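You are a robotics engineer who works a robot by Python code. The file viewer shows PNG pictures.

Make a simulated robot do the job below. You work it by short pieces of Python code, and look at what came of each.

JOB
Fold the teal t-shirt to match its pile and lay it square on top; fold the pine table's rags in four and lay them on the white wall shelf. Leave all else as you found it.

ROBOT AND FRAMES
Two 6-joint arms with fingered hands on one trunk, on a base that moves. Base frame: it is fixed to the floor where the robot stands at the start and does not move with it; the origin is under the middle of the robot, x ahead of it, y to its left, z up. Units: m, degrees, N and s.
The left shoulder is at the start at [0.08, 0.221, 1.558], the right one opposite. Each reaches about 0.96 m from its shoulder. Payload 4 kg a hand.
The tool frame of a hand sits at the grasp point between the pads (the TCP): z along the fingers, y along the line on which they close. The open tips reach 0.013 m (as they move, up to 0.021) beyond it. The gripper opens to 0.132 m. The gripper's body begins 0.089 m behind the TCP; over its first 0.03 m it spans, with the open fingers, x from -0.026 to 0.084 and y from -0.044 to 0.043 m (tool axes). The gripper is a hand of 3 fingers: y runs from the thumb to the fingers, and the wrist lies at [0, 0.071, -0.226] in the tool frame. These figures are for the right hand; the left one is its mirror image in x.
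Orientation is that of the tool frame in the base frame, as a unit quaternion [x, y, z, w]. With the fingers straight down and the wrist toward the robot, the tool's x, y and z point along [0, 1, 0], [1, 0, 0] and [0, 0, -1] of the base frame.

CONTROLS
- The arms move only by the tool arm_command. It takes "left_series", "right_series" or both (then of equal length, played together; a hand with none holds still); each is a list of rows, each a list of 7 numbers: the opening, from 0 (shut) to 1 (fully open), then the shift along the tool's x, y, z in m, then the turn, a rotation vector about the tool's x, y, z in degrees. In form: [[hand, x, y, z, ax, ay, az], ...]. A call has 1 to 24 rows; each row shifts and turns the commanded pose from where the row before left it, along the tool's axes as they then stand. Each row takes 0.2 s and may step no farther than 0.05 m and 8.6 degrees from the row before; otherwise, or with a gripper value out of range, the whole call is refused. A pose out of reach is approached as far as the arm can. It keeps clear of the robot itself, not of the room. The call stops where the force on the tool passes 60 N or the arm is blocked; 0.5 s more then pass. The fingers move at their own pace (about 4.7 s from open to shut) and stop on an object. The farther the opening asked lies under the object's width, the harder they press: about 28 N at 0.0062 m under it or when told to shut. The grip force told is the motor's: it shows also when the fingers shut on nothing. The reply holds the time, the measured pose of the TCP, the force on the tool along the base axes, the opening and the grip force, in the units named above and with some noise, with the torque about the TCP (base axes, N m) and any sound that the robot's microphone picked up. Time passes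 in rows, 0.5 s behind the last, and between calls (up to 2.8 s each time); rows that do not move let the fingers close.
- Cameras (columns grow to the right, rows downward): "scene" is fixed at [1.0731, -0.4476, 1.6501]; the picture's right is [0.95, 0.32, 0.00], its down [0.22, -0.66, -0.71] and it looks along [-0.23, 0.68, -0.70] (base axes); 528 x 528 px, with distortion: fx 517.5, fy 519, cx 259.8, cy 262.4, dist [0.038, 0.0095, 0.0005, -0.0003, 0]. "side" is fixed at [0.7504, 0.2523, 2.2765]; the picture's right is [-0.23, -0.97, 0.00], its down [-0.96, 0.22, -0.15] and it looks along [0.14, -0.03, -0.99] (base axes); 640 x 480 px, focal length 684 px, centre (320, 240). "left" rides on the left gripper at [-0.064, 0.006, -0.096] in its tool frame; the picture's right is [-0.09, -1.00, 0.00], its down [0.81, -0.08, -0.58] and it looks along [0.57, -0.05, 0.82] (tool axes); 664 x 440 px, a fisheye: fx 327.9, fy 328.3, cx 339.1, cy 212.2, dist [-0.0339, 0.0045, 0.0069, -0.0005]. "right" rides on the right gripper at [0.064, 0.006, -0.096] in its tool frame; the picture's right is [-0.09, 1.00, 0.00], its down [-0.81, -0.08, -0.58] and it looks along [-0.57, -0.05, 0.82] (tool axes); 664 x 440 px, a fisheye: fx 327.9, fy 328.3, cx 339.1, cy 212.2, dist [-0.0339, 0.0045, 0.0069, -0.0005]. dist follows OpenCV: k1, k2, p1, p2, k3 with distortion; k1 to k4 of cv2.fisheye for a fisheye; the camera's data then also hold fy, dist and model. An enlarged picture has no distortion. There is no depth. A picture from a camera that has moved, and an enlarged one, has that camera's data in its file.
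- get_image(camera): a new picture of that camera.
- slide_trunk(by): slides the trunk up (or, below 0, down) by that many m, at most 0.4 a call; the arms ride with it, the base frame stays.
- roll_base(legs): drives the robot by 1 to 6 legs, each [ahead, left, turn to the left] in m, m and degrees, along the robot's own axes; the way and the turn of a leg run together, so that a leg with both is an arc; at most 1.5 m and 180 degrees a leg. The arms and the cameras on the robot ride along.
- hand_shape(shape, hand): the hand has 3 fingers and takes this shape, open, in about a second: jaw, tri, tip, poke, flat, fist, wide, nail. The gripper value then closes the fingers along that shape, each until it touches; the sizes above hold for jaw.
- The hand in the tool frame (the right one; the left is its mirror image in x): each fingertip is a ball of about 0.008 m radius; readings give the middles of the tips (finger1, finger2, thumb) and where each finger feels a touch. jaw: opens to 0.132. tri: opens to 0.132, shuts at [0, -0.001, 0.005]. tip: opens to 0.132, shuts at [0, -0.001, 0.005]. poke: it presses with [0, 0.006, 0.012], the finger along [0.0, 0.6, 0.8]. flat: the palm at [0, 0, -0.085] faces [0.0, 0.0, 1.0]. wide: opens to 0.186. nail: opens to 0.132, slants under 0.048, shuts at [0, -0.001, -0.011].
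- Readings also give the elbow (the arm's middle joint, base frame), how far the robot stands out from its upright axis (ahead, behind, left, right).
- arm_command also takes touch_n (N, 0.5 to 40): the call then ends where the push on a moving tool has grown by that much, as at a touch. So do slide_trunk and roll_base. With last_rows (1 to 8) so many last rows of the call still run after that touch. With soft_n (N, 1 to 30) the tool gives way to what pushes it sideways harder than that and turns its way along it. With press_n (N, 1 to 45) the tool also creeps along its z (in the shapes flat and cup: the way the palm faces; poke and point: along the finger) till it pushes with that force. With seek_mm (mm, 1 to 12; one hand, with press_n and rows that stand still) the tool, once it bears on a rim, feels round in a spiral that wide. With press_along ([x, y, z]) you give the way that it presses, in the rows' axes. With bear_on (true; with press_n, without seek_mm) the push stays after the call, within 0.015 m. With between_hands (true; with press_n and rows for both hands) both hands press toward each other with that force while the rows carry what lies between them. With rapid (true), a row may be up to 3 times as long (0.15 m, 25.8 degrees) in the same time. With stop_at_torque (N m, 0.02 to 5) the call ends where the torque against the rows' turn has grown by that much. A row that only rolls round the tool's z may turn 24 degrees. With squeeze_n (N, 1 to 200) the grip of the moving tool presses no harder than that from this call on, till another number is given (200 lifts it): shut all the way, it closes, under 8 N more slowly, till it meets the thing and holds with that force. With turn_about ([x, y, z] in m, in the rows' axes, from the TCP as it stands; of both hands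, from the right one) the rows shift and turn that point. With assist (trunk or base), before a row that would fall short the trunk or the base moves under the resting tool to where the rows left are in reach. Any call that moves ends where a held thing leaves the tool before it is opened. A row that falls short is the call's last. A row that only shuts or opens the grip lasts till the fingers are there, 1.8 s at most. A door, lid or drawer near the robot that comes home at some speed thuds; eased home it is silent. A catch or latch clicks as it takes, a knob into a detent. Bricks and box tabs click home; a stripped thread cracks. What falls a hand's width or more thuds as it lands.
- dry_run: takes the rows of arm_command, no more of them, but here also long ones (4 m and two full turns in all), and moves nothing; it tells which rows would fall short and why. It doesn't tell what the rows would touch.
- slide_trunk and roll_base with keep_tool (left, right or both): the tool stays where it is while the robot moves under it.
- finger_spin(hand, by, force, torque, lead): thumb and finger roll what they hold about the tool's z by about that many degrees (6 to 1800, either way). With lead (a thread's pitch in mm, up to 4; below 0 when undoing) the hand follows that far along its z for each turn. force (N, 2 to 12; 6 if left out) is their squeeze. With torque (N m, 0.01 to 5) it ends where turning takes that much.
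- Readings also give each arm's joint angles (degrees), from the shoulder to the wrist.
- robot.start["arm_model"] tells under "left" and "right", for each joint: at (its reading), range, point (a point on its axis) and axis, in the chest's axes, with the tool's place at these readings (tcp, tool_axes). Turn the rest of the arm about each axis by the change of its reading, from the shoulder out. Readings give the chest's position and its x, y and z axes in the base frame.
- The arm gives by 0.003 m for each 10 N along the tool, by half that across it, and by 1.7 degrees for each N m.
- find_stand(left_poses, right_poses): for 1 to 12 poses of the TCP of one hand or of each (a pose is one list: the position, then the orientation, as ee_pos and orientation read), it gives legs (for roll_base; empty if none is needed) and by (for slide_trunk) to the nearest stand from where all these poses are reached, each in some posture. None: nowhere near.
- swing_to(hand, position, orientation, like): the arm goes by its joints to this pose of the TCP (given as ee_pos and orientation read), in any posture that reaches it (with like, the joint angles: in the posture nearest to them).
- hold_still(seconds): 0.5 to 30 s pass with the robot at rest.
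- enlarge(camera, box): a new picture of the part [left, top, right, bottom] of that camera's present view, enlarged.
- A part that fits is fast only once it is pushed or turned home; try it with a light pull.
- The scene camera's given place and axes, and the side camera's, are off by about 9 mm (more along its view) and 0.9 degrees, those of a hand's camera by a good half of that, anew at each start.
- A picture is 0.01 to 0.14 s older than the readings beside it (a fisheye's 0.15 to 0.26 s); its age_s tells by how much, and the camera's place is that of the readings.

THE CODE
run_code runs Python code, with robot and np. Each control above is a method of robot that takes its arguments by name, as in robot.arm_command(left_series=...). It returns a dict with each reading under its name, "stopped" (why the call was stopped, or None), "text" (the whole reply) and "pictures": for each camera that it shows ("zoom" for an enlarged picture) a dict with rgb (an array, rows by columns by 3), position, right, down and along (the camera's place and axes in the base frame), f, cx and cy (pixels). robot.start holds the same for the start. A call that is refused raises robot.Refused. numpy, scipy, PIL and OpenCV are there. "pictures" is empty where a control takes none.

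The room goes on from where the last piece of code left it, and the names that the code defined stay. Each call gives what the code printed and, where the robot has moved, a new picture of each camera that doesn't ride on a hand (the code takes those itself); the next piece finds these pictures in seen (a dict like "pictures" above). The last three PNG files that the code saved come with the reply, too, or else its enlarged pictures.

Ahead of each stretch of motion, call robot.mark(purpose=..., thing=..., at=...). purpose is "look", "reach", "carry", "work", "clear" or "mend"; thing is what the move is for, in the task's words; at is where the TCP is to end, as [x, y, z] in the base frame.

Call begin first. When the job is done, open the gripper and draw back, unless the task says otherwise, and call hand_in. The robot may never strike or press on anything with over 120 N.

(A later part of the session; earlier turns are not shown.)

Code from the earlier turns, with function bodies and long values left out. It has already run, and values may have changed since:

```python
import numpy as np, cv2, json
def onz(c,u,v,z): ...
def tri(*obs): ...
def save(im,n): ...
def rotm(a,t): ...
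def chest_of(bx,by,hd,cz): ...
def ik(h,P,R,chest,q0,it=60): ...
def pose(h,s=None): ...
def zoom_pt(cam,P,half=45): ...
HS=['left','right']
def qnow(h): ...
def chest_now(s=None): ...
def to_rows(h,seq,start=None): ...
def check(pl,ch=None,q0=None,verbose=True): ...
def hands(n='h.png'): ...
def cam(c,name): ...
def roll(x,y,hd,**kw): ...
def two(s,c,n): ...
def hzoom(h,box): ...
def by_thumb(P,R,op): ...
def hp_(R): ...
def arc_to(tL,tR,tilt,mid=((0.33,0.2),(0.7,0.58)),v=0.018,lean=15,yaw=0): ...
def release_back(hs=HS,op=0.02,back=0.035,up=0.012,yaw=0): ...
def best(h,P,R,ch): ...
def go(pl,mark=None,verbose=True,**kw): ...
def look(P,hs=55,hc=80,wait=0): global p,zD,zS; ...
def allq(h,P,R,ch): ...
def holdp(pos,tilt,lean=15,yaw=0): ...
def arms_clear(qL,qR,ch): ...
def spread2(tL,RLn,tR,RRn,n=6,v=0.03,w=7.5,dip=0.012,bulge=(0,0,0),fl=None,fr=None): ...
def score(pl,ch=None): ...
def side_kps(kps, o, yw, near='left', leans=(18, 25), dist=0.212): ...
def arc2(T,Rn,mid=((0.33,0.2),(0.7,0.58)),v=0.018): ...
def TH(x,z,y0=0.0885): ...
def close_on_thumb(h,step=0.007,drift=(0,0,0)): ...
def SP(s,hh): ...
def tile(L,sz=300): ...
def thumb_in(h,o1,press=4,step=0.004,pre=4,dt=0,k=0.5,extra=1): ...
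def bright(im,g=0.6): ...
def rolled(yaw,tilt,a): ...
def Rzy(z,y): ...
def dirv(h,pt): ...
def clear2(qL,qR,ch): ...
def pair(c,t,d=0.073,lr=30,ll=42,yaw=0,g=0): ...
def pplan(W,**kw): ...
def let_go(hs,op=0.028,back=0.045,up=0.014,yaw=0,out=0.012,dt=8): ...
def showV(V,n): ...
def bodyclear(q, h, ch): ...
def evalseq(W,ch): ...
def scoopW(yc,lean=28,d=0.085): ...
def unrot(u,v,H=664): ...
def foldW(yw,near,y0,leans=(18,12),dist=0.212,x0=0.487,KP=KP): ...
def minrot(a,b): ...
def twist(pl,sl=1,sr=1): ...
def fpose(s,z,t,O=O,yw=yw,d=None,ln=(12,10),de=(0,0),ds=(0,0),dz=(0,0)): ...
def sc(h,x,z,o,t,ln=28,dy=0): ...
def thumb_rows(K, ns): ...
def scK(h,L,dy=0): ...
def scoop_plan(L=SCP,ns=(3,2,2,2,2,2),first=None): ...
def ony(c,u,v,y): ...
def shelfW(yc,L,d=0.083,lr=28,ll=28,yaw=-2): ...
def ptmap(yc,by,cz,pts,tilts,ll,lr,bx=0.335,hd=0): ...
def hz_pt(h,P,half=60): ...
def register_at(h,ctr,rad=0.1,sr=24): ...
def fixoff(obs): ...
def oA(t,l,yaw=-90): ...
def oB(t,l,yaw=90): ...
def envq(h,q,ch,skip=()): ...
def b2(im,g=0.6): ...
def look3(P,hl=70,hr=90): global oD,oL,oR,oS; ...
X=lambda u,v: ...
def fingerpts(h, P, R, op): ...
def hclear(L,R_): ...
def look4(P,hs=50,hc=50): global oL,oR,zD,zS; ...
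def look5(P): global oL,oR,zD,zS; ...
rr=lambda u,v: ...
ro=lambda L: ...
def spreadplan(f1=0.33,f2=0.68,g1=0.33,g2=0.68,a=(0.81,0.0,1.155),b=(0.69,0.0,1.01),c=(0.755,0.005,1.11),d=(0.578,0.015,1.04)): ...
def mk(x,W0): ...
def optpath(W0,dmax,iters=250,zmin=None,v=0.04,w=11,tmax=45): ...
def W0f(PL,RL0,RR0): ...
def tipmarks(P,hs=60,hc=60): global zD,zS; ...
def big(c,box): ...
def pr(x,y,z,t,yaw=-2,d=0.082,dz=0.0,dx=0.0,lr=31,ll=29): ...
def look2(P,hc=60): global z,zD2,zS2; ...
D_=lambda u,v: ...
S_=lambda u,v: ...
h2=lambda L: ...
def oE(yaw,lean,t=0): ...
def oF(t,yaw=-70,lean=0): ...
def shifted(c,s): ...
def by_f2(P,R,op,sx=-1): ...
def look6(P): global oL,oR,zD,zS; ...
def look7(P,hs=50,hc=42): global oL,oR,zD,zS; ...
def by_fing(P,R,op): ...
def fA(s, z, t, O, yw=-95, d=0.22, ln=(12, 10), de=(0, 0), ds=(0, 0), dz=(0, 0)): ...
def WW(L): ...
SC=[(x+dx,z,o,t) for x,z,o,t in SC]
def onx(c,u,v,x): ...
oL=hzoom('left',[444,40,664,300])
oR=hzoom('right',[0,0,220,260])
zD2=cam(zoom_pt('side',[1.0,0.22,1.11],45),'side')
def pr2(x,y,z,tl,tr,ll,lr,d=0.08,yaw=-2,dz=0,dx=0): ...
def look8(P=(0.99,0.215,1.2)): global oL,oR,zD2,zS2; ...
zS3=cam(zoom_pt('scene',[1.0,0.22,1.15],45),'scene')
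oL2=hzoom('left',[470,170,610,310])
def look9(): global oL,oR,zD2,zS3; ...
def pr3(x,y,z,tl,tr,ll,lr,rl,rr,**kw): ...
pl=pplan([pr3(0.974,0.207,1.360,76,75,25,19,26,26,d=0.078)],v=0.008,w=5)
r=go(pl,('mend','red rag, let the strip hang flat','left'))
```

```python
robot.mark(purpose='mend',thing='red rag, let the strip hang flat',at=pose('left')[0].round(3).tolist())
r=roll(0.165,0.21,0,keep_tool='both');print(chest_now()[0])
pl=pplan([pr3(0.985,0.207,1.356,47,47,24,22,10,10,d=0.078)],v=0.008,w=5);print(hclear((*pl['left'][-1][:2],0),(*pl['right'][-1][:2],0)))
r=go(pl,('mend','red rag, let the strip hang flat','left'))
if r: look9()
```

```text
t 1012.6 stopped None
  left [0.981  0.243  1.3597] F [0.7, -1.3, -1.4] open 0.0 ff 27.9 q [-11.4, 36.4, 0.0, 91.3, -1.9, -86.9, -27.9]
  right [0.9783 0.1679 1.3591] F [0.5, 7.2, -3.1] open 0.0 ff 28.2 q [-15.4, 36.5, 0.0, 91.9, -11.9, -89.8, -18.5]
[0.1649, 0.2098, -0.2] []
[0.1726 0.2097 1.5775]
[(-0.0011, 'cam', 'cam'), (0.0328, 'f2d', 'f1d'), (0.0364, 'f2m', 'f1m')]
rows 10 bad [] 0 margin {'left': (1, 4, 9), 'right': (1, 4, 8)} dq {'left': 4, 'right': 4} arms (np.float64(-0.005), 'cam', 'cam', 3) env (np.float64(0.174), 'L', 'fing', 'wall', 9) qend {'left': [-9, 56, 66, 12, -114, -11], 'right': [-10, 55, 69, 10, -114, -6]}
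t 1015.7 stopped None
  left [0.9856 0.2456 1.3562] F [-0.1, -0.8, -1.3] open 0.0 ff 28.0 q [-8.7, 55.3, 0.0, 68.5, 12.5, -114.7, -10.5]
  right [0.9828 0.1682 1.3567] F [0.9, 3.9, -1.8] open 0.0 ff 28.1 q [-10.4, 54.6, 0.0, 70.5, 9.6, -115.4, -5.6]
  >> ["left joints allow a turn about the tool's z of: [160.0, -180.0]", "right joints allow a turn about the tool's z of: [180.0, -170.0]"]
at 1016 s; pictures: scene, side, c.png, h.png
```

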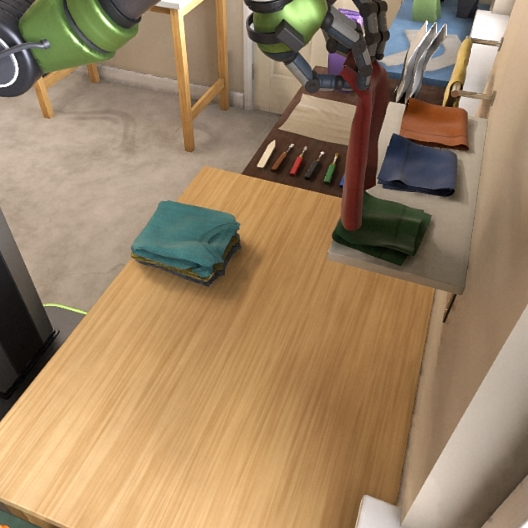

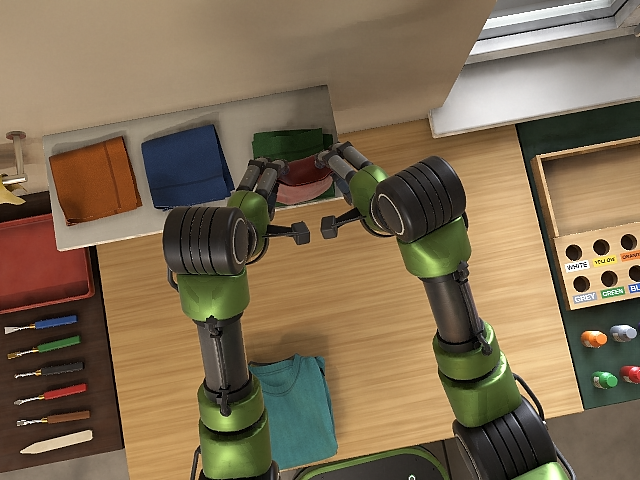

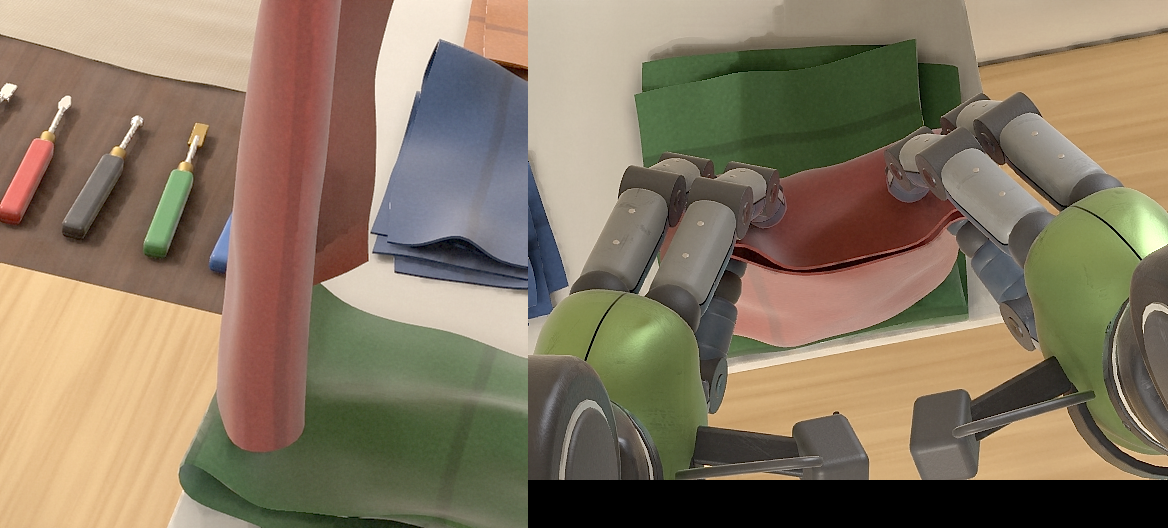

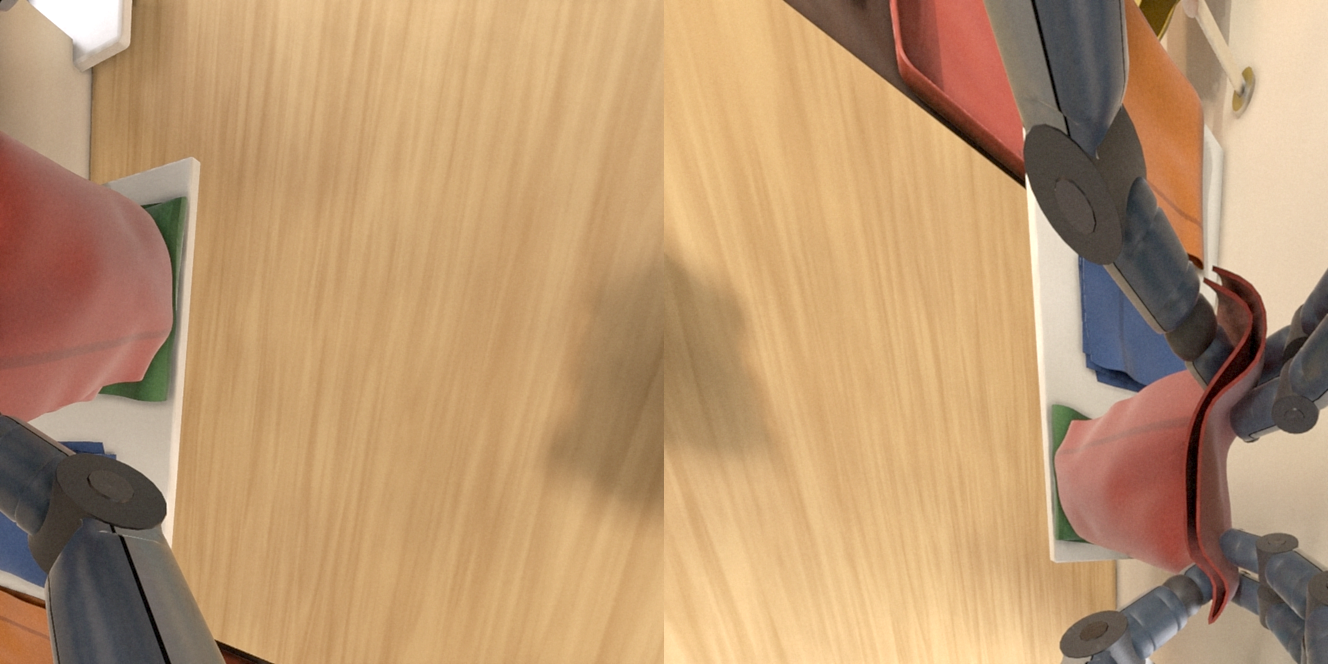

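```python
oL2=hzoom('left',[380,110,510,240]);oR2=hzoom('right',[120,130,220,230]);save(np.hstack([b2(oL2['rgb'],0.8),b2(oR2['rgb'],0.8)]),'h.png')
print('robot corner',tri((oL,142,380),(oR,1072-664,420)),'stripe',tri((oL,166,333),(oR,1057-664,456)))
for nm,(u,v) in (('wall corner',(368,262)),('wall edge',(312,283)),('wing tip',(304,430)),('wing low',(255,452)),('stripe',(283,447)),('valley',(218,415))):
    print(nm,[onz(zS3,u,v,z).round(3) for z in (1.11,1.12,1.13)])
print('side',[onz(zD2,u-528,v,1.12).round(3) for u,v in ((735,330),(785,347),(860,333),(930,300),(955,270))])
```

```text
robot corner (array([1.0076, 0.2675, 1.1141]), [0.001, 0.001]) stripe (array([1.0058, 0.2373, 1.0688]), [0.0002, 0.0002])
wall corner [array([1.025, 0.302, 1.11 ]), array([1.026, 0.289, 1.12 ]), array([1.026, 0.275, 1.13 ])]
wall edge [array([1.006, 0.281, 1.11 ]), array([1.007, 0.267, 1.12 ]), array([1.008, 0.254, 1.13 ])]
wing tip [array([1.02, 0.19, 1.11]), array([1.021, 0.178, 1.12 ]), array([1.022, 0.166, 1.13 ])]
wing low [array([1.005, 0.171, 1.11 ]), array([1.007, 0.16 , 1.12 ]), array([1.008, 0.149, 1.13 ])]
stripe [array([1.015, 0.178, 1.11 ]), array([1.016, 0.166, 1.12 ]), array([1.017, 0.155, 1.13 ])]
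valley [array([0.988, 0.188, 1.11 ]), array([0.989, 0.176, 1.12 ]), array([0.99 , 0.164, 1.13 ])]
side [array([0.993, 0.257, 1.12 ]), array([0.981, 0.238, 1.12 ]), array([0.98 , 0.205, 1.12 ]), array([0.987, 0.173, 1.12 ]), array([0.998, 0.159, 1.12 ])]
at 1016 s; pictures: h.png
```

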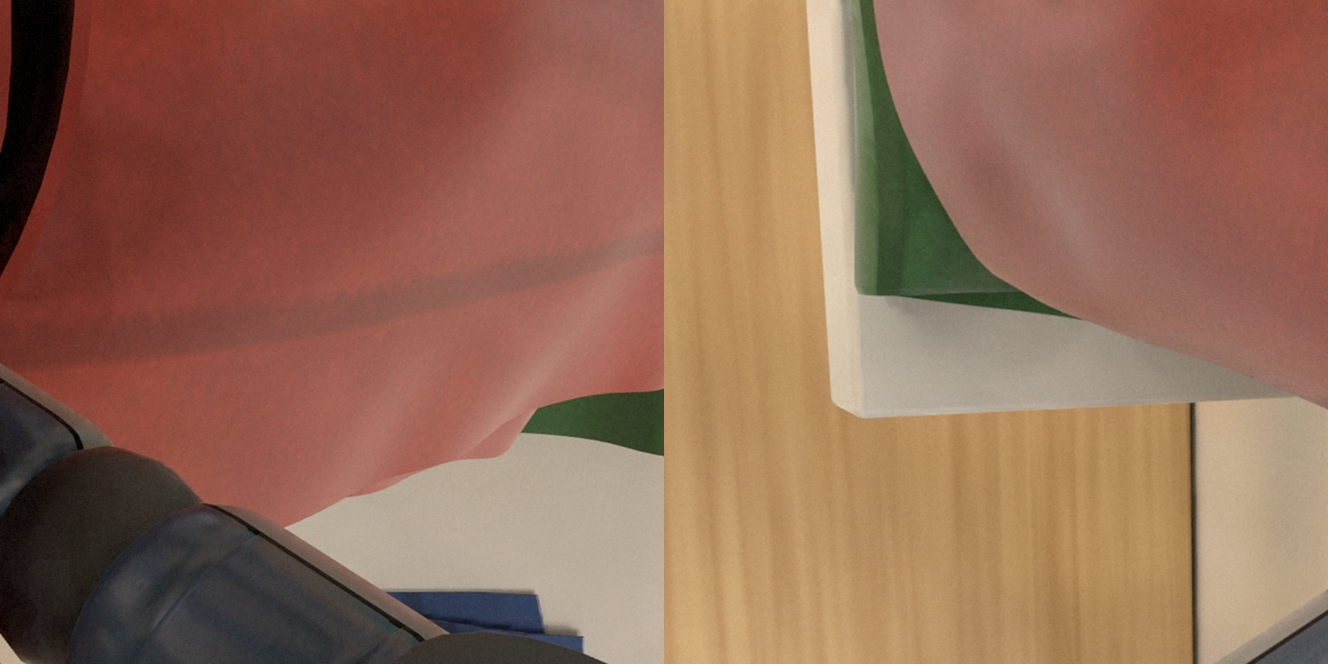

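```python
print('wall corner',tri((oL2,503,456),(zS3,368,262)))
L=[pr3(1.006,0.208,1.353,48,48,24,22,10,10,d=0.078),pr3(1.036,0.212,1.340,52,52,24,22,9,9,d=0.078),pr3(1.064,0.216,1.316,56,56,24,23,8,8,d=0.078)]
pl=pplan(L,v=0.011);r=go(pl,('work','red rag, second fold on the green one','left'))
def look10(P=(1.01,0.22,1.115)):
    global zS3,oL,oR,zD2
    zS3=cam(zoom_pt('scene',[1.04,0.22,1.15],66),'scene');zD2=cam(zoom_pt('side',[1.04,0.215,1.12],56),'side');save(np.hstack([b2(zS3['rgb'],0.6),np.pad(b2(zD2['rgb'],0.7),((0,48),(0,0),(0,0)))]),'c.png')
    oL=hz_pt('left',P,105);oR=hz_pt('right',P,105);save(np.hstack([b2(oL['rgb'],0.75),b2(oR['rgb'],0.75)]),'h.png')
if r: look10()
```

```text
wall corner (array([1.0298, 0.2787, 1.1299]), [0.0041, 0.0041])
rows 11 bad [] 0 margin {'left': (2, 4, 0), 'right': (1, 4, 0)} dq {'left': 3, 'right': 3} arms (np.float64(-0.001), 'cam', 'cam', 0) env (np.float64(0.098), 'L', 'fing', 'wall', 10) qend {'left': [-7, 63, 43, 12, -89, -17], 'right': [-10, 62, 45, 9, -89, -10]}
t 1019.0 stopped None
  left [1.066  0.2551 1.3163] F [0.3, -0.6, -0.1] open 0.0 ff 27.9 q [-7.0, 61.8, 0.0, 45.0, 11.8, -90.5, -16.6]
  right [1.0633 0.1777 1.3153] F [0.9, 4.1, -1.6] open 0.0 ff 27.8 q [-10.0, 60.7, 0.0, 47.0, 9.4, -90.2, -9.1]
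  >> ["left joints allow a turn about the tool's z of: [140.0, -180.0]", "right joints allow a turn about the tool's z of: [180.0, -150.0]"]
at 1020 s; pictures: scene, side, c.png, h.png
```

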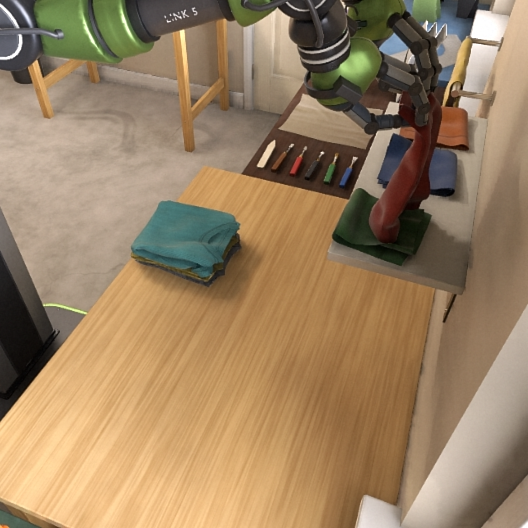

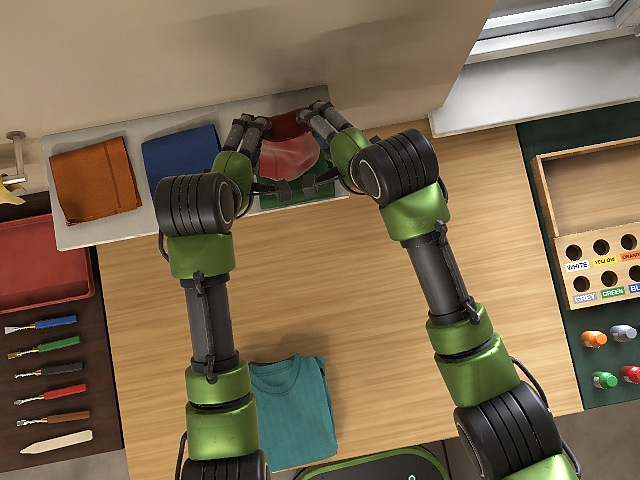

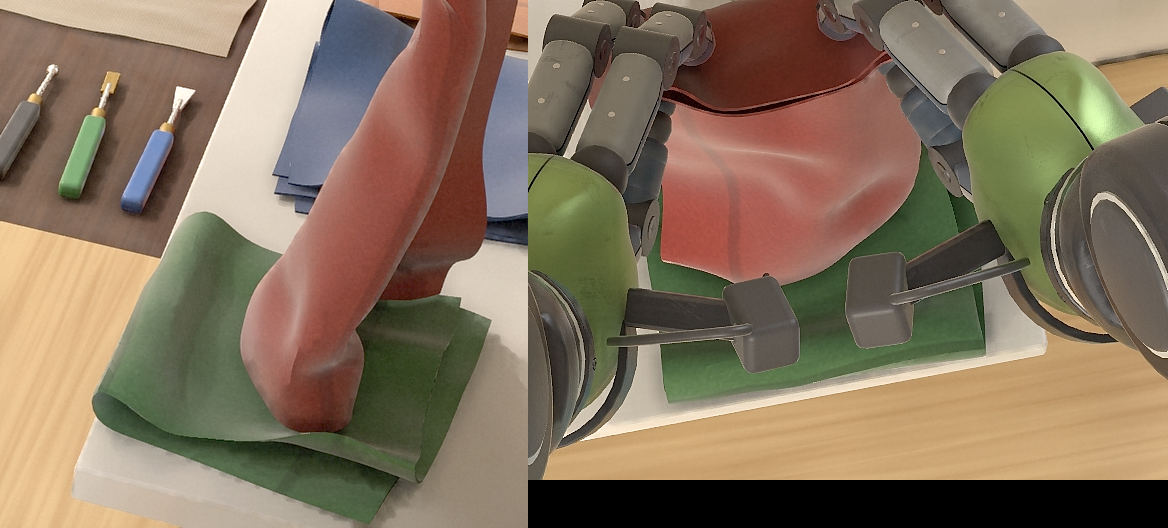

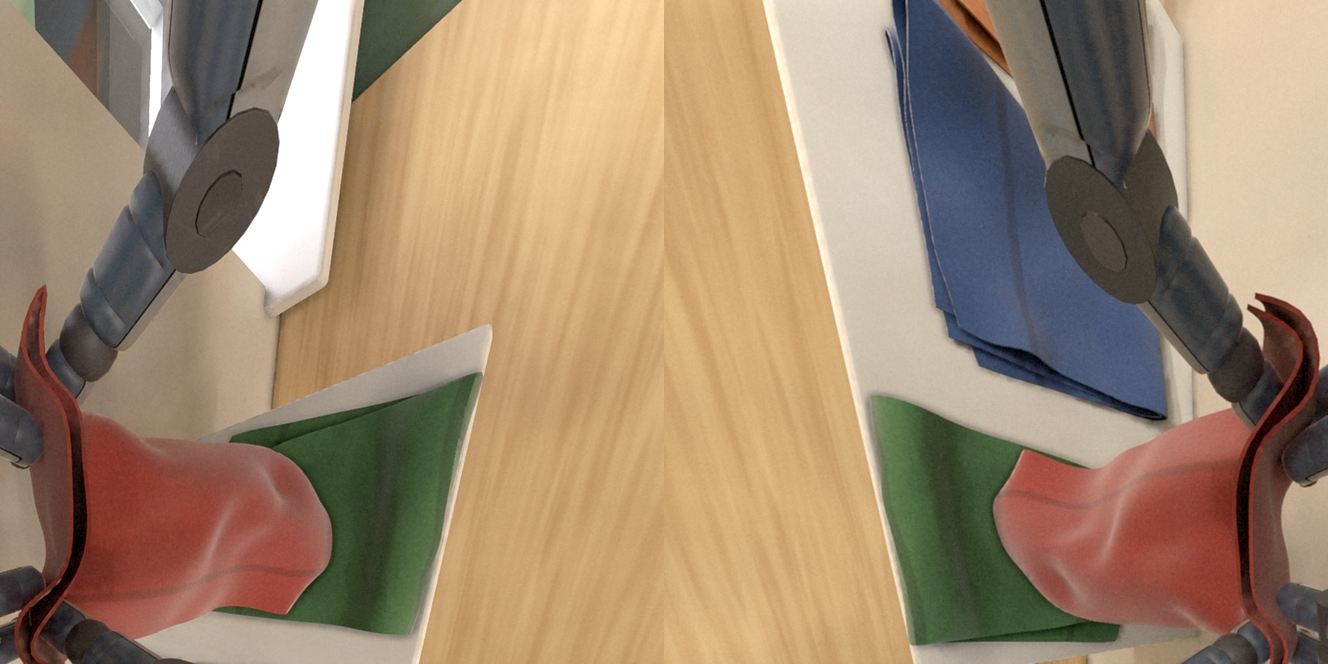

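```python
YB=0.125
def pb(x,z,t,y=None,**kw): return pr3(x,YB if y is None else y,z,t,t,24,23,4,4,d=0.079,**kw)
seqB=[(0.75,1.15,55),(0.55,1.07,48),(0.455,1.03,46),(0.45,0.91,44),(0.52,0.905,44),(0.64,0.885,46),(0.59,0.875,44),(0.49,0.815,42)]
for cz in (1.5775,1.54,1.50):
    ch=chest_of(0.165,0.21,0,cz)
    print(cz,[evalseq(WW([pb(*k)]),ch) for k in seqB])
    YS={'left':YB+0.039,'right':YB-0.039};ys2=-2
    print('  scoop',evalseq({h:[(by_thumb(P,R,o),R,o) for P,R,o in scK(h,SC)] for h in HS},ch))
```

```text
1.5775 [(13, 0.002, 0.027, 97), (16, 0.002, -0.008, 91), (16, 0.002, -0.015, 80), (28, 0.002, 0.058, 64), (38, 0.002, 0.056, 67), (44, 0.002, 0.044, 65), (45, 0.002, 0.054, 65), (41, 0.002, 0.062, 53)]
  scoop (35, 0.024, 0.033, 9)
1.54 [(6, 0.002, 0.027, 99), (11, 0.002, -0.014, 97), (9, 0.002, -0.04, 86), (25, 0.002, 0.038, 70), (36, 0.002, 0.04, 73), (38, 0.002, 0.043, 71), (39, 0.002, 0.048, 71), (38, 0.002, 0.061, 59)]
  scoop (33, 0.024, 0.022, 18)
1.5 [None, (5, 0.002, -0.014, 99), (3, 0.002, -0.041, 92), (23, 0.002, 0.012, 76), (29, 0.002, 0.022, 79), (32, 0.002, 0.037, 78), (32, 0.002, 0.038, 78), (35, 0.002, 0.061, 66)]
  scoop (29, 0.024, 0.014, 26)
at 1020 s; pictures: none, as the robot has not moved
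```

```python
seqB=[(0.55,1.08,48),(0.44,1.035,46),(0.44,0.92,44),(0.52,0.905,44),(0.65,0.885,46),(0.59,0.875,44),(0.485,0.815,42)]
for b in ((0.165,0.21),(0.10,0.21),(0.10,0.14),(0.07,0.16)):
  for cz in (1.5775,1.52):
    ch=chest_of(*b,0,cz)
    print(b,cz,[evalseq(WW([pb(*k)]),ch) for k in seqB],'scoop',evalseq({h:[(by_thumb(P,R,o),R,o) for P,R,o in scK(h,SC)] for h in HS},ch))
L=[pb(1.06,1.345,56,0.215),pb(1.03,1.368,56,0.213),pb(0.95,1.365,60,0.205),pb(0.86,1.29,60,0.19),pb(0.72,1.16,56,0.15),pb(0.56,1.08,49),pb(0.45,1.04,46)]
pl=pplan(L,v=0.03);check(pl)
rows={h:to_rows(h,pl[h]) for h in pl};print(len(rows['left']))
pl2=pplan(L[2:]+[pb(0.44,0.92,44)],v=0.045,ease=False);rows={h:to_rows(h,pl2[h]) for h in pl2};print(robot.dry_run(**{h+'_series':rows[h][:24] for h in rows})['text'][:600],len(rows['left']))
```

```text
(0.165, 0.21) 1.5775 [(15, 0.002, -0.01, 92), (14, 0.002, -0.02, 79), (26, 0.002, 0.053, 65), (38, 0.002, 0.056, 67), (44, 0.002, 0.042, 65), (45, 0.002, 0.054, 65), (40, 0.002, 0.062, 52)] scoop (35, 0.024, 0.033, 9)
(0.165, 0.21) 1.52 [(6, 0.002, -0.014, 99), (4, 0.002, -0.048, 87), (22, 0.002, 0.018, 74), (32, 0.002, 0.031, 76), (35, 0.002, 0.039, 75), (36, 0.002, 0.044, 74), (36, 0.002, 0.062, 62)] scoop (31, 0.024, 0.018, 22)
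(0.1, 0.21) 1.5775 [(16, 0.002, 0.008, 95), (18, 0.002, -0.006, 85), (35, 0.002, 0.051, 68), (40, 0.002, 0.05, 70), (44, 0.002, 0.026, 64), (43, 0.002, 0.038, 66), (49, 0.002, 0.06, 55)] scoop (33, 0.024, 0.028, 7)
(0.1, 0.21) 1.52 [(6, 0.002, 0.003, 99), (9, 0.002, -0.024, 95), (28, 0.002, 0.022, 78), (31, 0.002, 0.035, 79), (35, 0.002, 0.03, 75), (34, 0.002, 0.038, 76), (44, 0.002, 0.059, 65)] scoop (39, 0.024, 0.041, 23)
(0.1, 0.14) 1.5775 [(19, 0.002, 0.022, 96), (20, 0.002, 0.006, 83), (38, 0.002, 0.063, 69), (43, 0.002, 0.063, 72), (47, 0.002, 0.041, 68), (46, 0.002, 0.054, 69), (51, 0.002, 0.073, 58)] scoop (41, 0.024, 0.055, 14)
(0.1, 0.14) 1.52 [(9, 0.002, 0.018, 99), (11, 0.002, -0.001, 93), (30, 0.002, 0.033, 77), (34, 0.002, 0.046, 81), (37, 0.002, 0.045, 78), (37, 0.002, 0.052, 78), (47, 0.002, 0.073, 67)] scoop (41, 0.024, 0.077, 26)
(0.07, 0.16) 1.5775 [(17, 0.002, 0.025, 96), (22, 0.002, 0.01, 87), (40, 0.002, 0.058, 71), (41, 0.002, 0.057, 72), (47, 0.002, 0.038, 66), (45, 0.002, 0.042, 68), (54, 0.002, 0.062, 58)] scoop (34, 0.024, 0.038, 13)
(0.07, 0.16) 1.52 [(7, 0.002, 0.018, 99), (13, 0.002, -0.0, 96), (32, 0.002, 0.033, 80), (32, 0.002, 0.045, 82), (37, 0.002, 0.037, 76), (36, 0.002, 0.045, 78), (45, 0.002, 0.065, 68)] scoop (44, 0.024, 0.066, 26)
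rows 28 bad [] 0 margin {'left': (3, 4, 6), 'right': (2, 4, 6)} dq {'left': 12, 'right': 12} arms (np.float64(0.001), 'cam', 'cam', 0) env (np.float64(0.098), 'L', 'fing', 'wall', 0) qend {'left': [-59, -28, 125, 5, -82, 38], 'right': [-10, -46, 133, 14, -81, -8]}
28
every row is in reach
left fingertips at the last pose, as now bent (base frame): [[0.444, 0.15, 0.922], [0.452, 0.171, 0.915], [0.439, 0.162, 0.912]]
right fingertips at the last pose, as now bent (base frame): [[0.441, 0.096, 0.922], [0.448, 0.074, 0.915], [0.437, 0.084, 0.912]] 20
at 1020 s; pictures: scene, side
```

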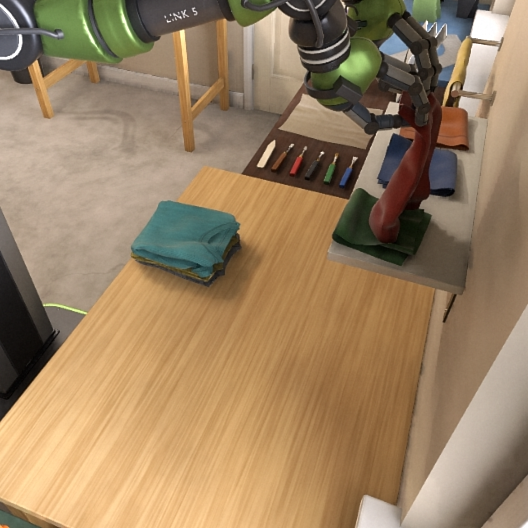

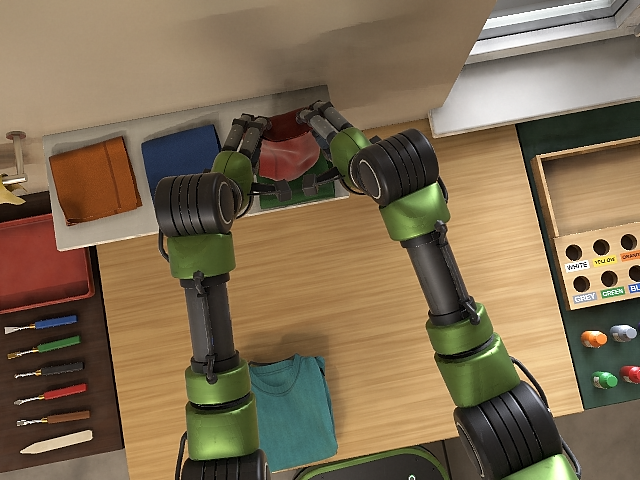

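```python
L=[pb(1.06,1.345,56,0.215),pb(1.03,1.368,56,0.213),pb(0.95,1.364,61,0.205),pb(0.86,1.29,60,0.19),pb(0.72,1.16,56,0.15),pb(0.56,1.08,49),pb(0.455,1.042,46),pb(0.432,0.99,45),pb(0.44,0.915,43)]
pl=pplan(L,v=0.032);ok,q=check(pl)
pl2=pplan(L[2:],v=0.045,ease=False);rows={h:to_rows(h,pl2[h]) for h in pl2};t=robot.dry_run(**{h+'_series':rows[h][:24] for h in rows})['text'];print(t[:300],len(rows['left']))
if ok and 'every row is in reach' in t:
    r=go(pl,('mend','red rag, back to the table for the second fold','left'))
    zS=cam(zoom_pt('scene',[0.5,0.125,0.82],70),'scene');zD=cam(zoom_pt('side',[0.52,0.125,0.8],60),'side');two(zD,zS,'a.png');p=hands('b.png')
```

```text
rows 30 bad [] 0 margin {'left': (3, 4, 6), 'right': (3, 4, 6)} dq {'left': 13, 'right': 13} arms (np.float64(0.001), 'cam', 'cam', 0) env (np.float64(0.098), 'L', 'fing', 'wall', 0) qend {'left': [-59, -25, 103, 8, -65, 35], 'right': [-10, -40, 111, 16, -67, -12]}
every row is in reach
left fingertips at the last pose, as now bent (base frame): [[0.444, 0.149, 0.917], [0.452, 0.171, 0.91], [0.439, 0.162, 0.907]]
right fingertips at the last pose, as now bent (base frame): [[0.442, 0.096, 0.917], [0.448, 0.074, 0.91], [0.437, 0.084, 0.907]] 20
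rows 30 bad [] 0 margin {'left': (3, 4, 6), 'right': (3, 4, 6)} dq {'left': 13, 'right': 13} arms (np.float64(0.001), 'cam', 'cam', 0) env (np.float64(0.098), 'L', 'fing', 'wall', 0) qend {'left': [-59, -25, 103, 8, -65, 35], 'right': [-10, -40, 111, 16, -67, -12]}
  >> ["left joints allow a turn about the tool's z of: [350.0, -320.0]", "right joints allow a turn about the tool's z of: [180.0, -160.0]"]
t 1027.1 stopped None
  left [0.4417 0.1627 0.9143] F [-0.1, -0.8, -0.1] open 0.0 ff 27.6 q [-59.1, -24.5, 0.0, 102.7, 7.7, -64.0, 36.2]
  right [0.4387 0.0835 0.9144] F [1.2, 4.7, -0.8] open 0.0 ff 28.0 q [-8.8, -39.7, 0.0, 110.3, 15.7, -66.7, -13.8]
  >> ["left joints allow a turn about the tool's z of: [230.0, -90.0]", "right joints allow a turn about the tool's z of: [30.0, -190.0]"]
at 1028 s; pictures: scene, side, a.png, b.png
```

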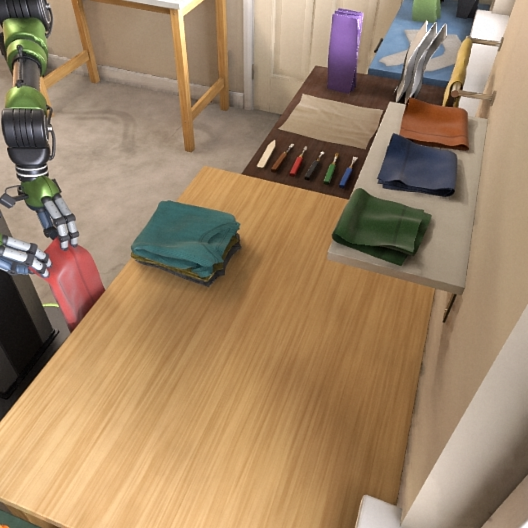

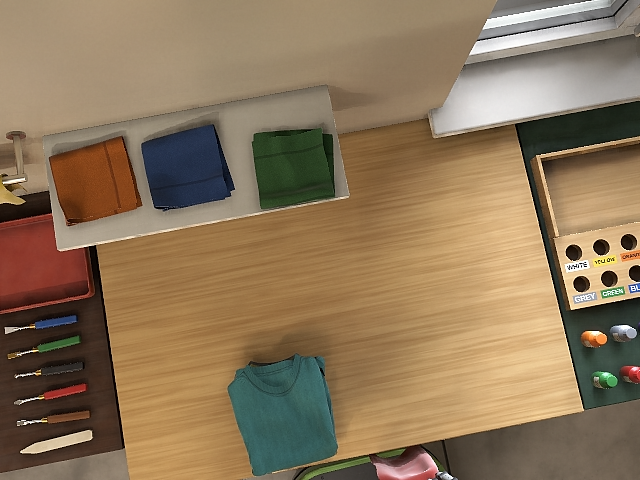

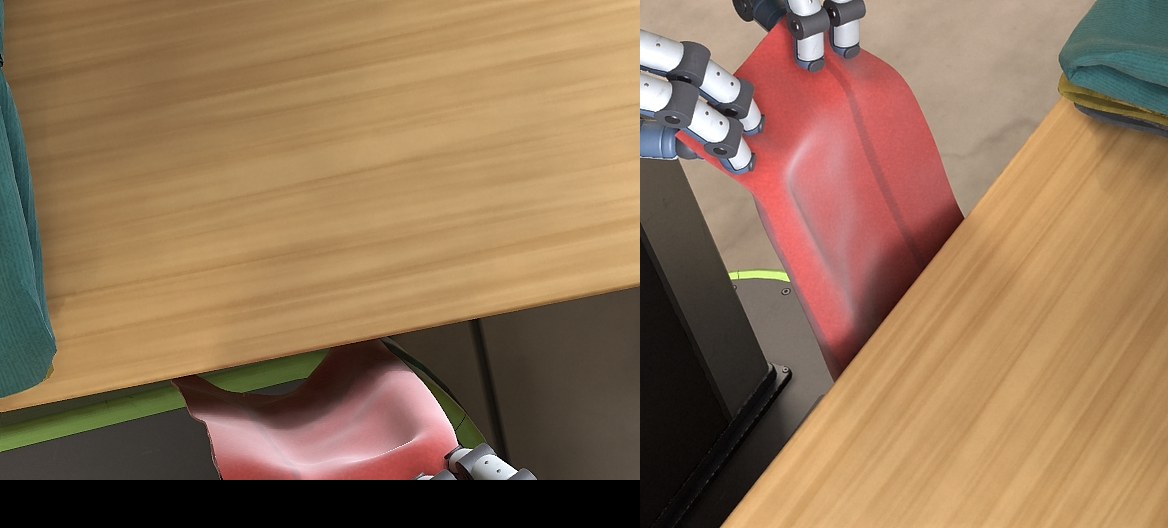

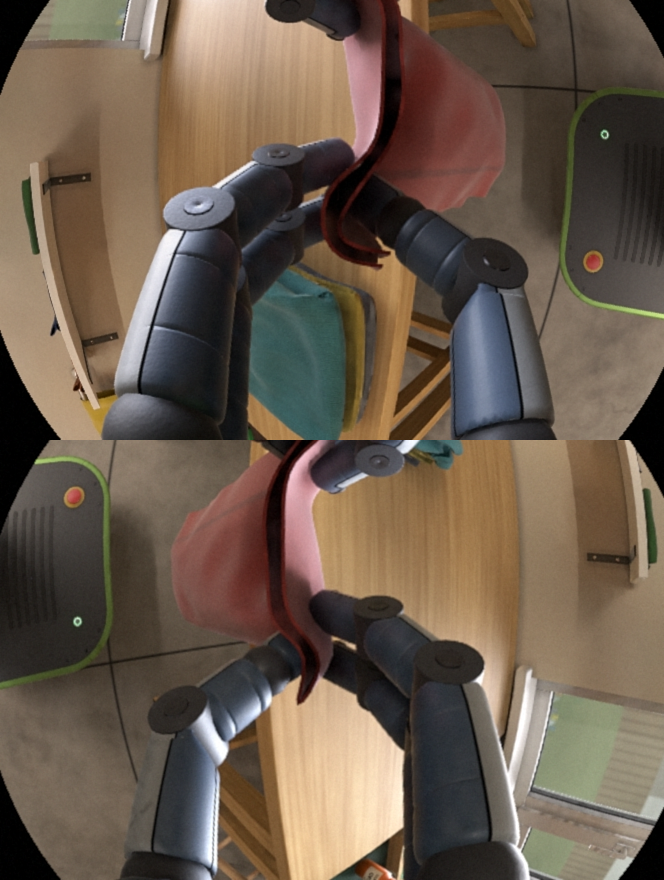

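```python
L=[pb(0.49,0.905,38),pb(0.555,0.895,33),pb(0.615,0.886,31)]
pl=pplan(L,v=0.014);r=go(pl,('work','red rag, second fold','left'))
def look11():
    global zS,zD,oL,oR
    zS=cam(zoom_pt('scene',[0.55,0.125,0.81],60),'scene');zD=cam(zoom_pt('side',[0.54,0.125,0.79],50),'side');two(zD,zS,'a.png')
    oL=hz_pt('left',[0.5,0.125,0.78],110);oR=hz_pt('right',[0.5,0.125,0.78],110);save(np.hstack([b2(oL['rgb'],0.75),b2(oR['rgb'],0.75)]),'h.png')
if r: look11()
```

```text
rows 15 bad [] 0 margin {'left': (33, 4, 12), 'right': (26, 4, 12)} dq {'left': 4, 'right': 3} arms (np.float64(0.002), 'cam', 'cam', 0) env (np.float64(0.061), 'L', 'fing', 'pile', 13) qend {'left': [-28, 1, 78, 19, -82, 6], 'right': [-3, -7, 86, 16, -89, -14]}
t 1031.6 stopped None
  left [0.6163 0.1642 0.8845] F [-0.7, -1.9, -0.8] open 0.0 ff 28.1 q [-28.3, 0.6, 0.0, 78.3, 19.0, -82.1, 6.0]
  right [0.6145 0.0851 0.8846] F [0.4, 4.8, -0.4] open 0.0 ff 28.1 q [-3.1, -7.4, 0.0, 87.0, 15.7, -89.0, -13.4]
  >> ["left joints allow a turn about the tool's z of: [180.0, -150.0]", "right joints allow a turn about the tool's z of: [190.0, -150.0]"]
at 1033 s; pictures: scene, side, a.png, h.png
```

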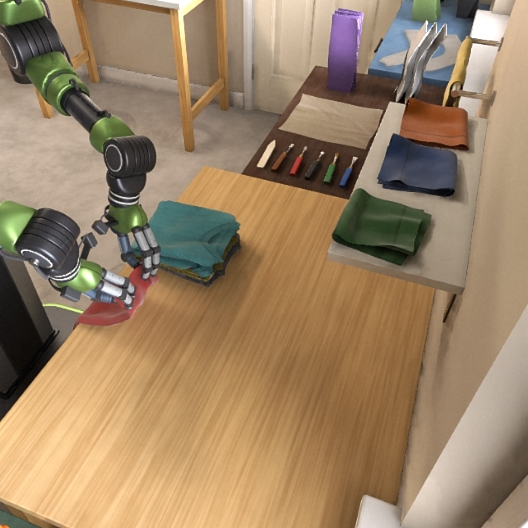

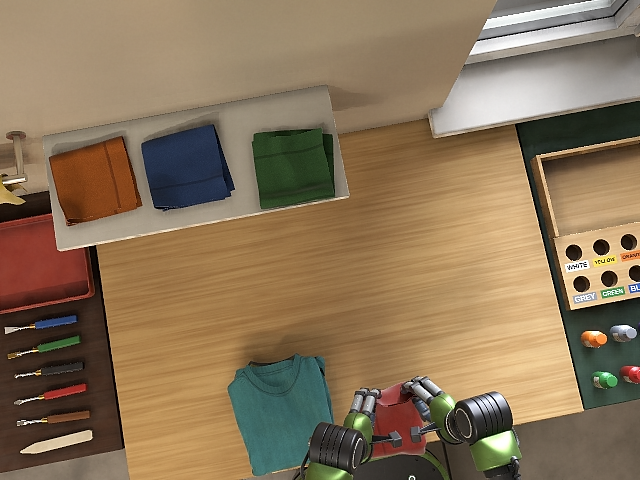

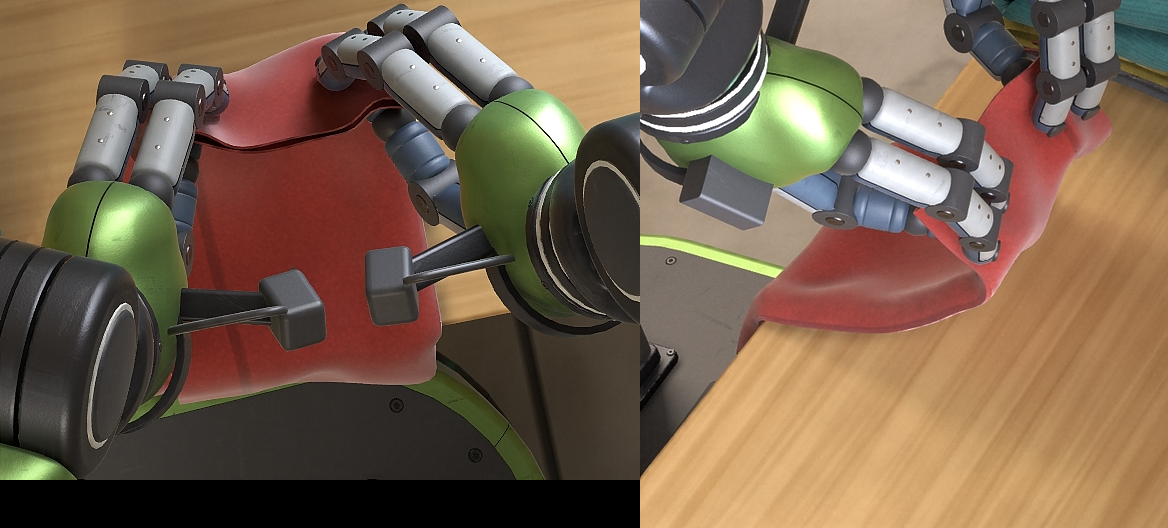

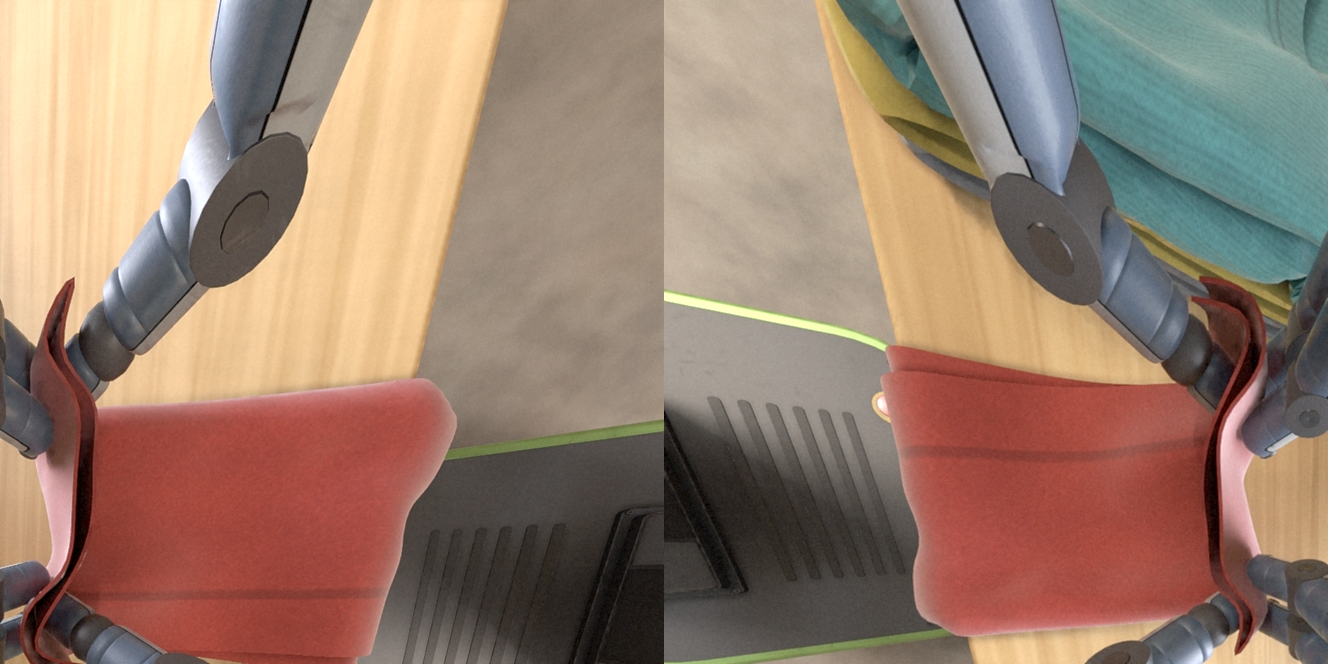

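```python
pl=pplan([pb(0.651,0.884,32)],v=0.01);r=go(pl,('work','red rag, second fold','left'))
if r:
    look11();zS=cam(zoom_pt('scene',[0.50,0.10,0.78],36),'scene');zD=cam(zoom_pt('side',[0.51,0.125,0.78],42),'side');two(zD,zS,'a.png')
```

```text
rows 5 bad [] 0 margin {'left': (33, 4, 0), 'right': (26, 4, 0)} dq {'left': 1, 'right': 1} arms (np.float64(0.001), 'cam', 'cam', 0) env (np.float64(0.059), 'L', 'fing', 'pile', 1) qend {'left': [-26, 6, 72, 19, -80, 3], 'right': [-3, -2, 81, 16, -87, -14]}
t 1034.3 stopped None
  left [0.6523 0.1639 0.8832] F [-0.6, -1.7, -1.1] open 0.0 ff 27.9 q [-26.1, 5.2, 0.0, 72.6, 18.6, -80.7, 3.3]
  right [0.6495 0.085  0.8835] F [0.6, 4.9, -0.9] open 0.0 ff 27.9 q [-2.7, -2.8, 0.0, 81.9, 15.8, -87.5, -14.1]
  >> ["left joints allow a turn about the tool's z of: [170.0, -160.0]", "right joints allow a turn about the tool's z of: [190.0, -150.0]"]
at 1034 s; pictures: scene, side, h.png, a.png
```

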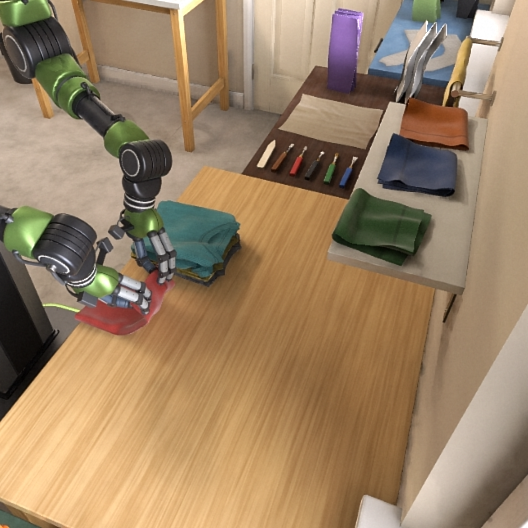

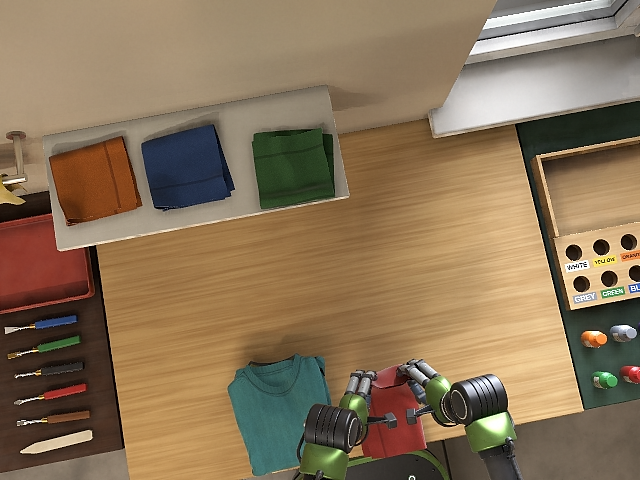

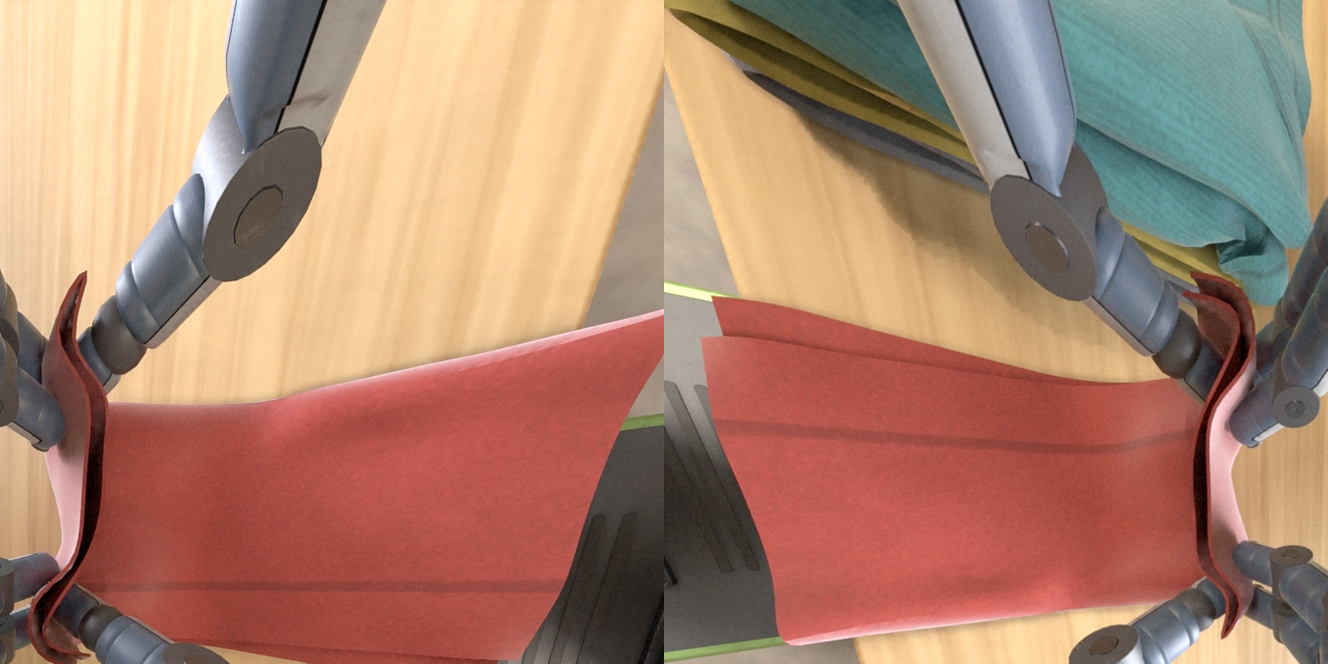

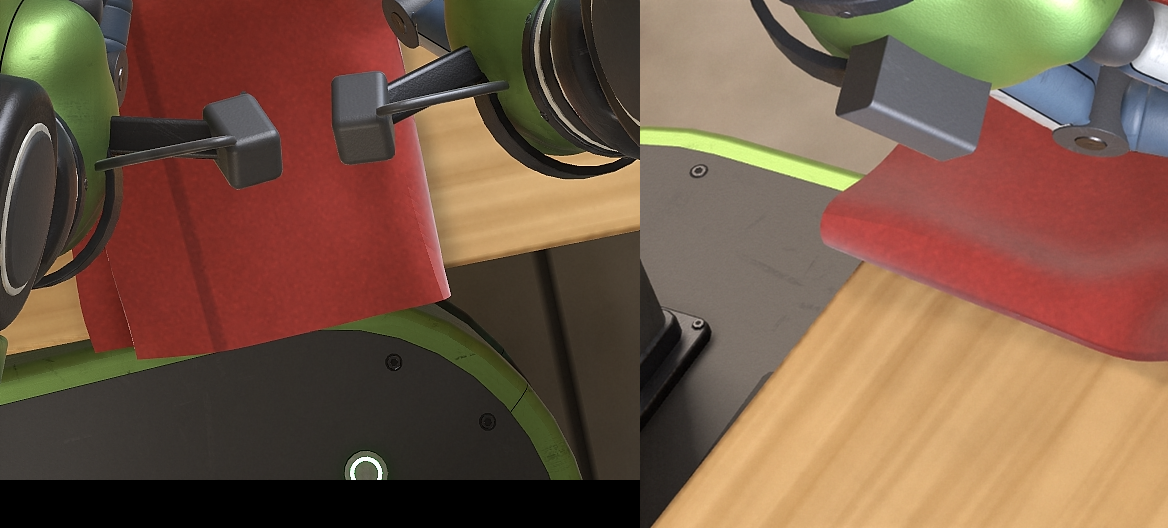

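```python
print('edge',[onz(zD,u,v,0.782).round(4) for u,v in ((20,352),(447,269),(640,231))])
print('end',[onz(zD,u,v,z).round(4) for u,v,z in ((95,352,0.78),(136,359,0.783),(222,352,0.782),(330,326,0.782),(450,298,0.79))])
print('hand cams: lower corner',tri((oR,712-664,296),(zD,95,352)),'upper',tri((oR,702-664,337),(zD,136,359)),'crease',tri((oR,785-664,641),(zD,450,298)))
print('edge R',[onz(oR,u-664,v,0.782).round(4) for u,v in ((680,130),(738,297),(858,650))],'edge L',[onz(oL,u,v,0.782).round(4) for u,v in ((660,140),(592,325))])
print('left side',[onz(oR,u-664,v,0.785).round(4) for u,v in ((800,310),(900,340),(1000,366))],'right side',[onz(oL,u,v,0.79).round(4) for u,v in ((590,327),(450,360),(280,398))])
```

```text
edge [array([0.4924, 0.2242, 0.782 ]), array([0.4866, 0.0639, 0.782 ]), array([ 0.4842, -0.009 ,  0.782 ])]
end [array([0.486 , 0.1972, 0.78  ]), array([0.4808, 0.1832, 0.783 ]), array([0.4761, 0.1517, 0.782 ]), array([0.4764, 0.1108, 0.782 ]), array([0.4778, 0.0662, 0.79  ])]
hand cams: lower corner (array([0.489 , 0.1995, 0.7762]), [0.0043, 0.0043]) upper (array([0.4825, 0.1854, 0.7744]), [0.0041, 0.0041]) crease (array([0.4751, 0.0666, 0.7771]), [0.0019, 0.0019])
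edge R [array([0.503 , 0.2468, 0.782 ]), array([0.5014, 0.2004, 0.782 ]), array([0.4957, 0.06  , 0.782 ])] edge L [array([0.4878, 0.0156, 0.782 ]), array([0.4911, 0.0652, 0.782 ])]
left side [array([0.5162, 0.1992, 0.785 ]), array([0.5415, 0.1957, 0.785 ]), array([0.5743, 0.1931, 0.785 ])] right side [array([0.4955, 0.0689, 0.79  ]), array([0.5259, 0.0687, 0.79  ]), array([0.579 , 0.0672, 0.79  ])]
at 1034 s; pictures: none, as the robot has not moved
```

```python
L=[pb(0.618,0.880,34,0.126),pb(0.578,0.868,37,0.128),pb(0.543,0.843,40,0.129,dx=-0.003),pb(0.516,0.811,42,0.130,dx=-0.004)]
pl=pplan(L,v=0.015);r=go(pl,('work','red rag, second fold','left'))
def look12():
    global zS,zD,oL,oR
    zS=cam(zoom_pt('scene',[0.54,0.125,0.79],48),'scene');zD=cam(zoom_pt('side',[0.53,0.13,0.79],45),'side');two(zD,zS,'a.png')
    oL=hzoom('left',[224,0,664,440]);oR=hzoom('right',[0,0,440,440]);save(np.hstack([b2(oL['rgb'],0.75),b2(oR['rgb'],0.75)]),'h.png')
if r: look12()
```

```text
rows 13 bad [] 0 margin {'left': (35, 4, 0), 'right': (28, 4, 0)} dq {'left': 3, 'right': 3} arms (np.float64(0.002), 'cam', 'cam', 0) env (np.float64(0.03), 'L', 'fing', 'pile', 10) qend {'left': [-42, -11, 74, 15, -53, 13], 'right': [-7, -21, 82, 17, -59, -18]}
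t 1037.5 stopped None
  left [0.5201 0.1693 0.8111] F [0.2, -0.5, 0.0] open 0.0 ff 27.9 q [-41.9, -11.0, 0.0, 73.9, 14.8, -53.0, 13.6]
  right [0.5137 0.0904 0.8116] F [1.6, 4.6, -1.7] open 0.0 ff 28.3 q [-7.5, -21.4, 0.0, 82.3, 17.1, -59.2, -17.5]
  >> ["left joints allow a turn about the tool's z of: [200.0, -130.0]", "right joints allow a turn about the tool's z of: [170.0, -160.0]"]
at 1037 s; pictures: scene, side, a.png, h.png
```

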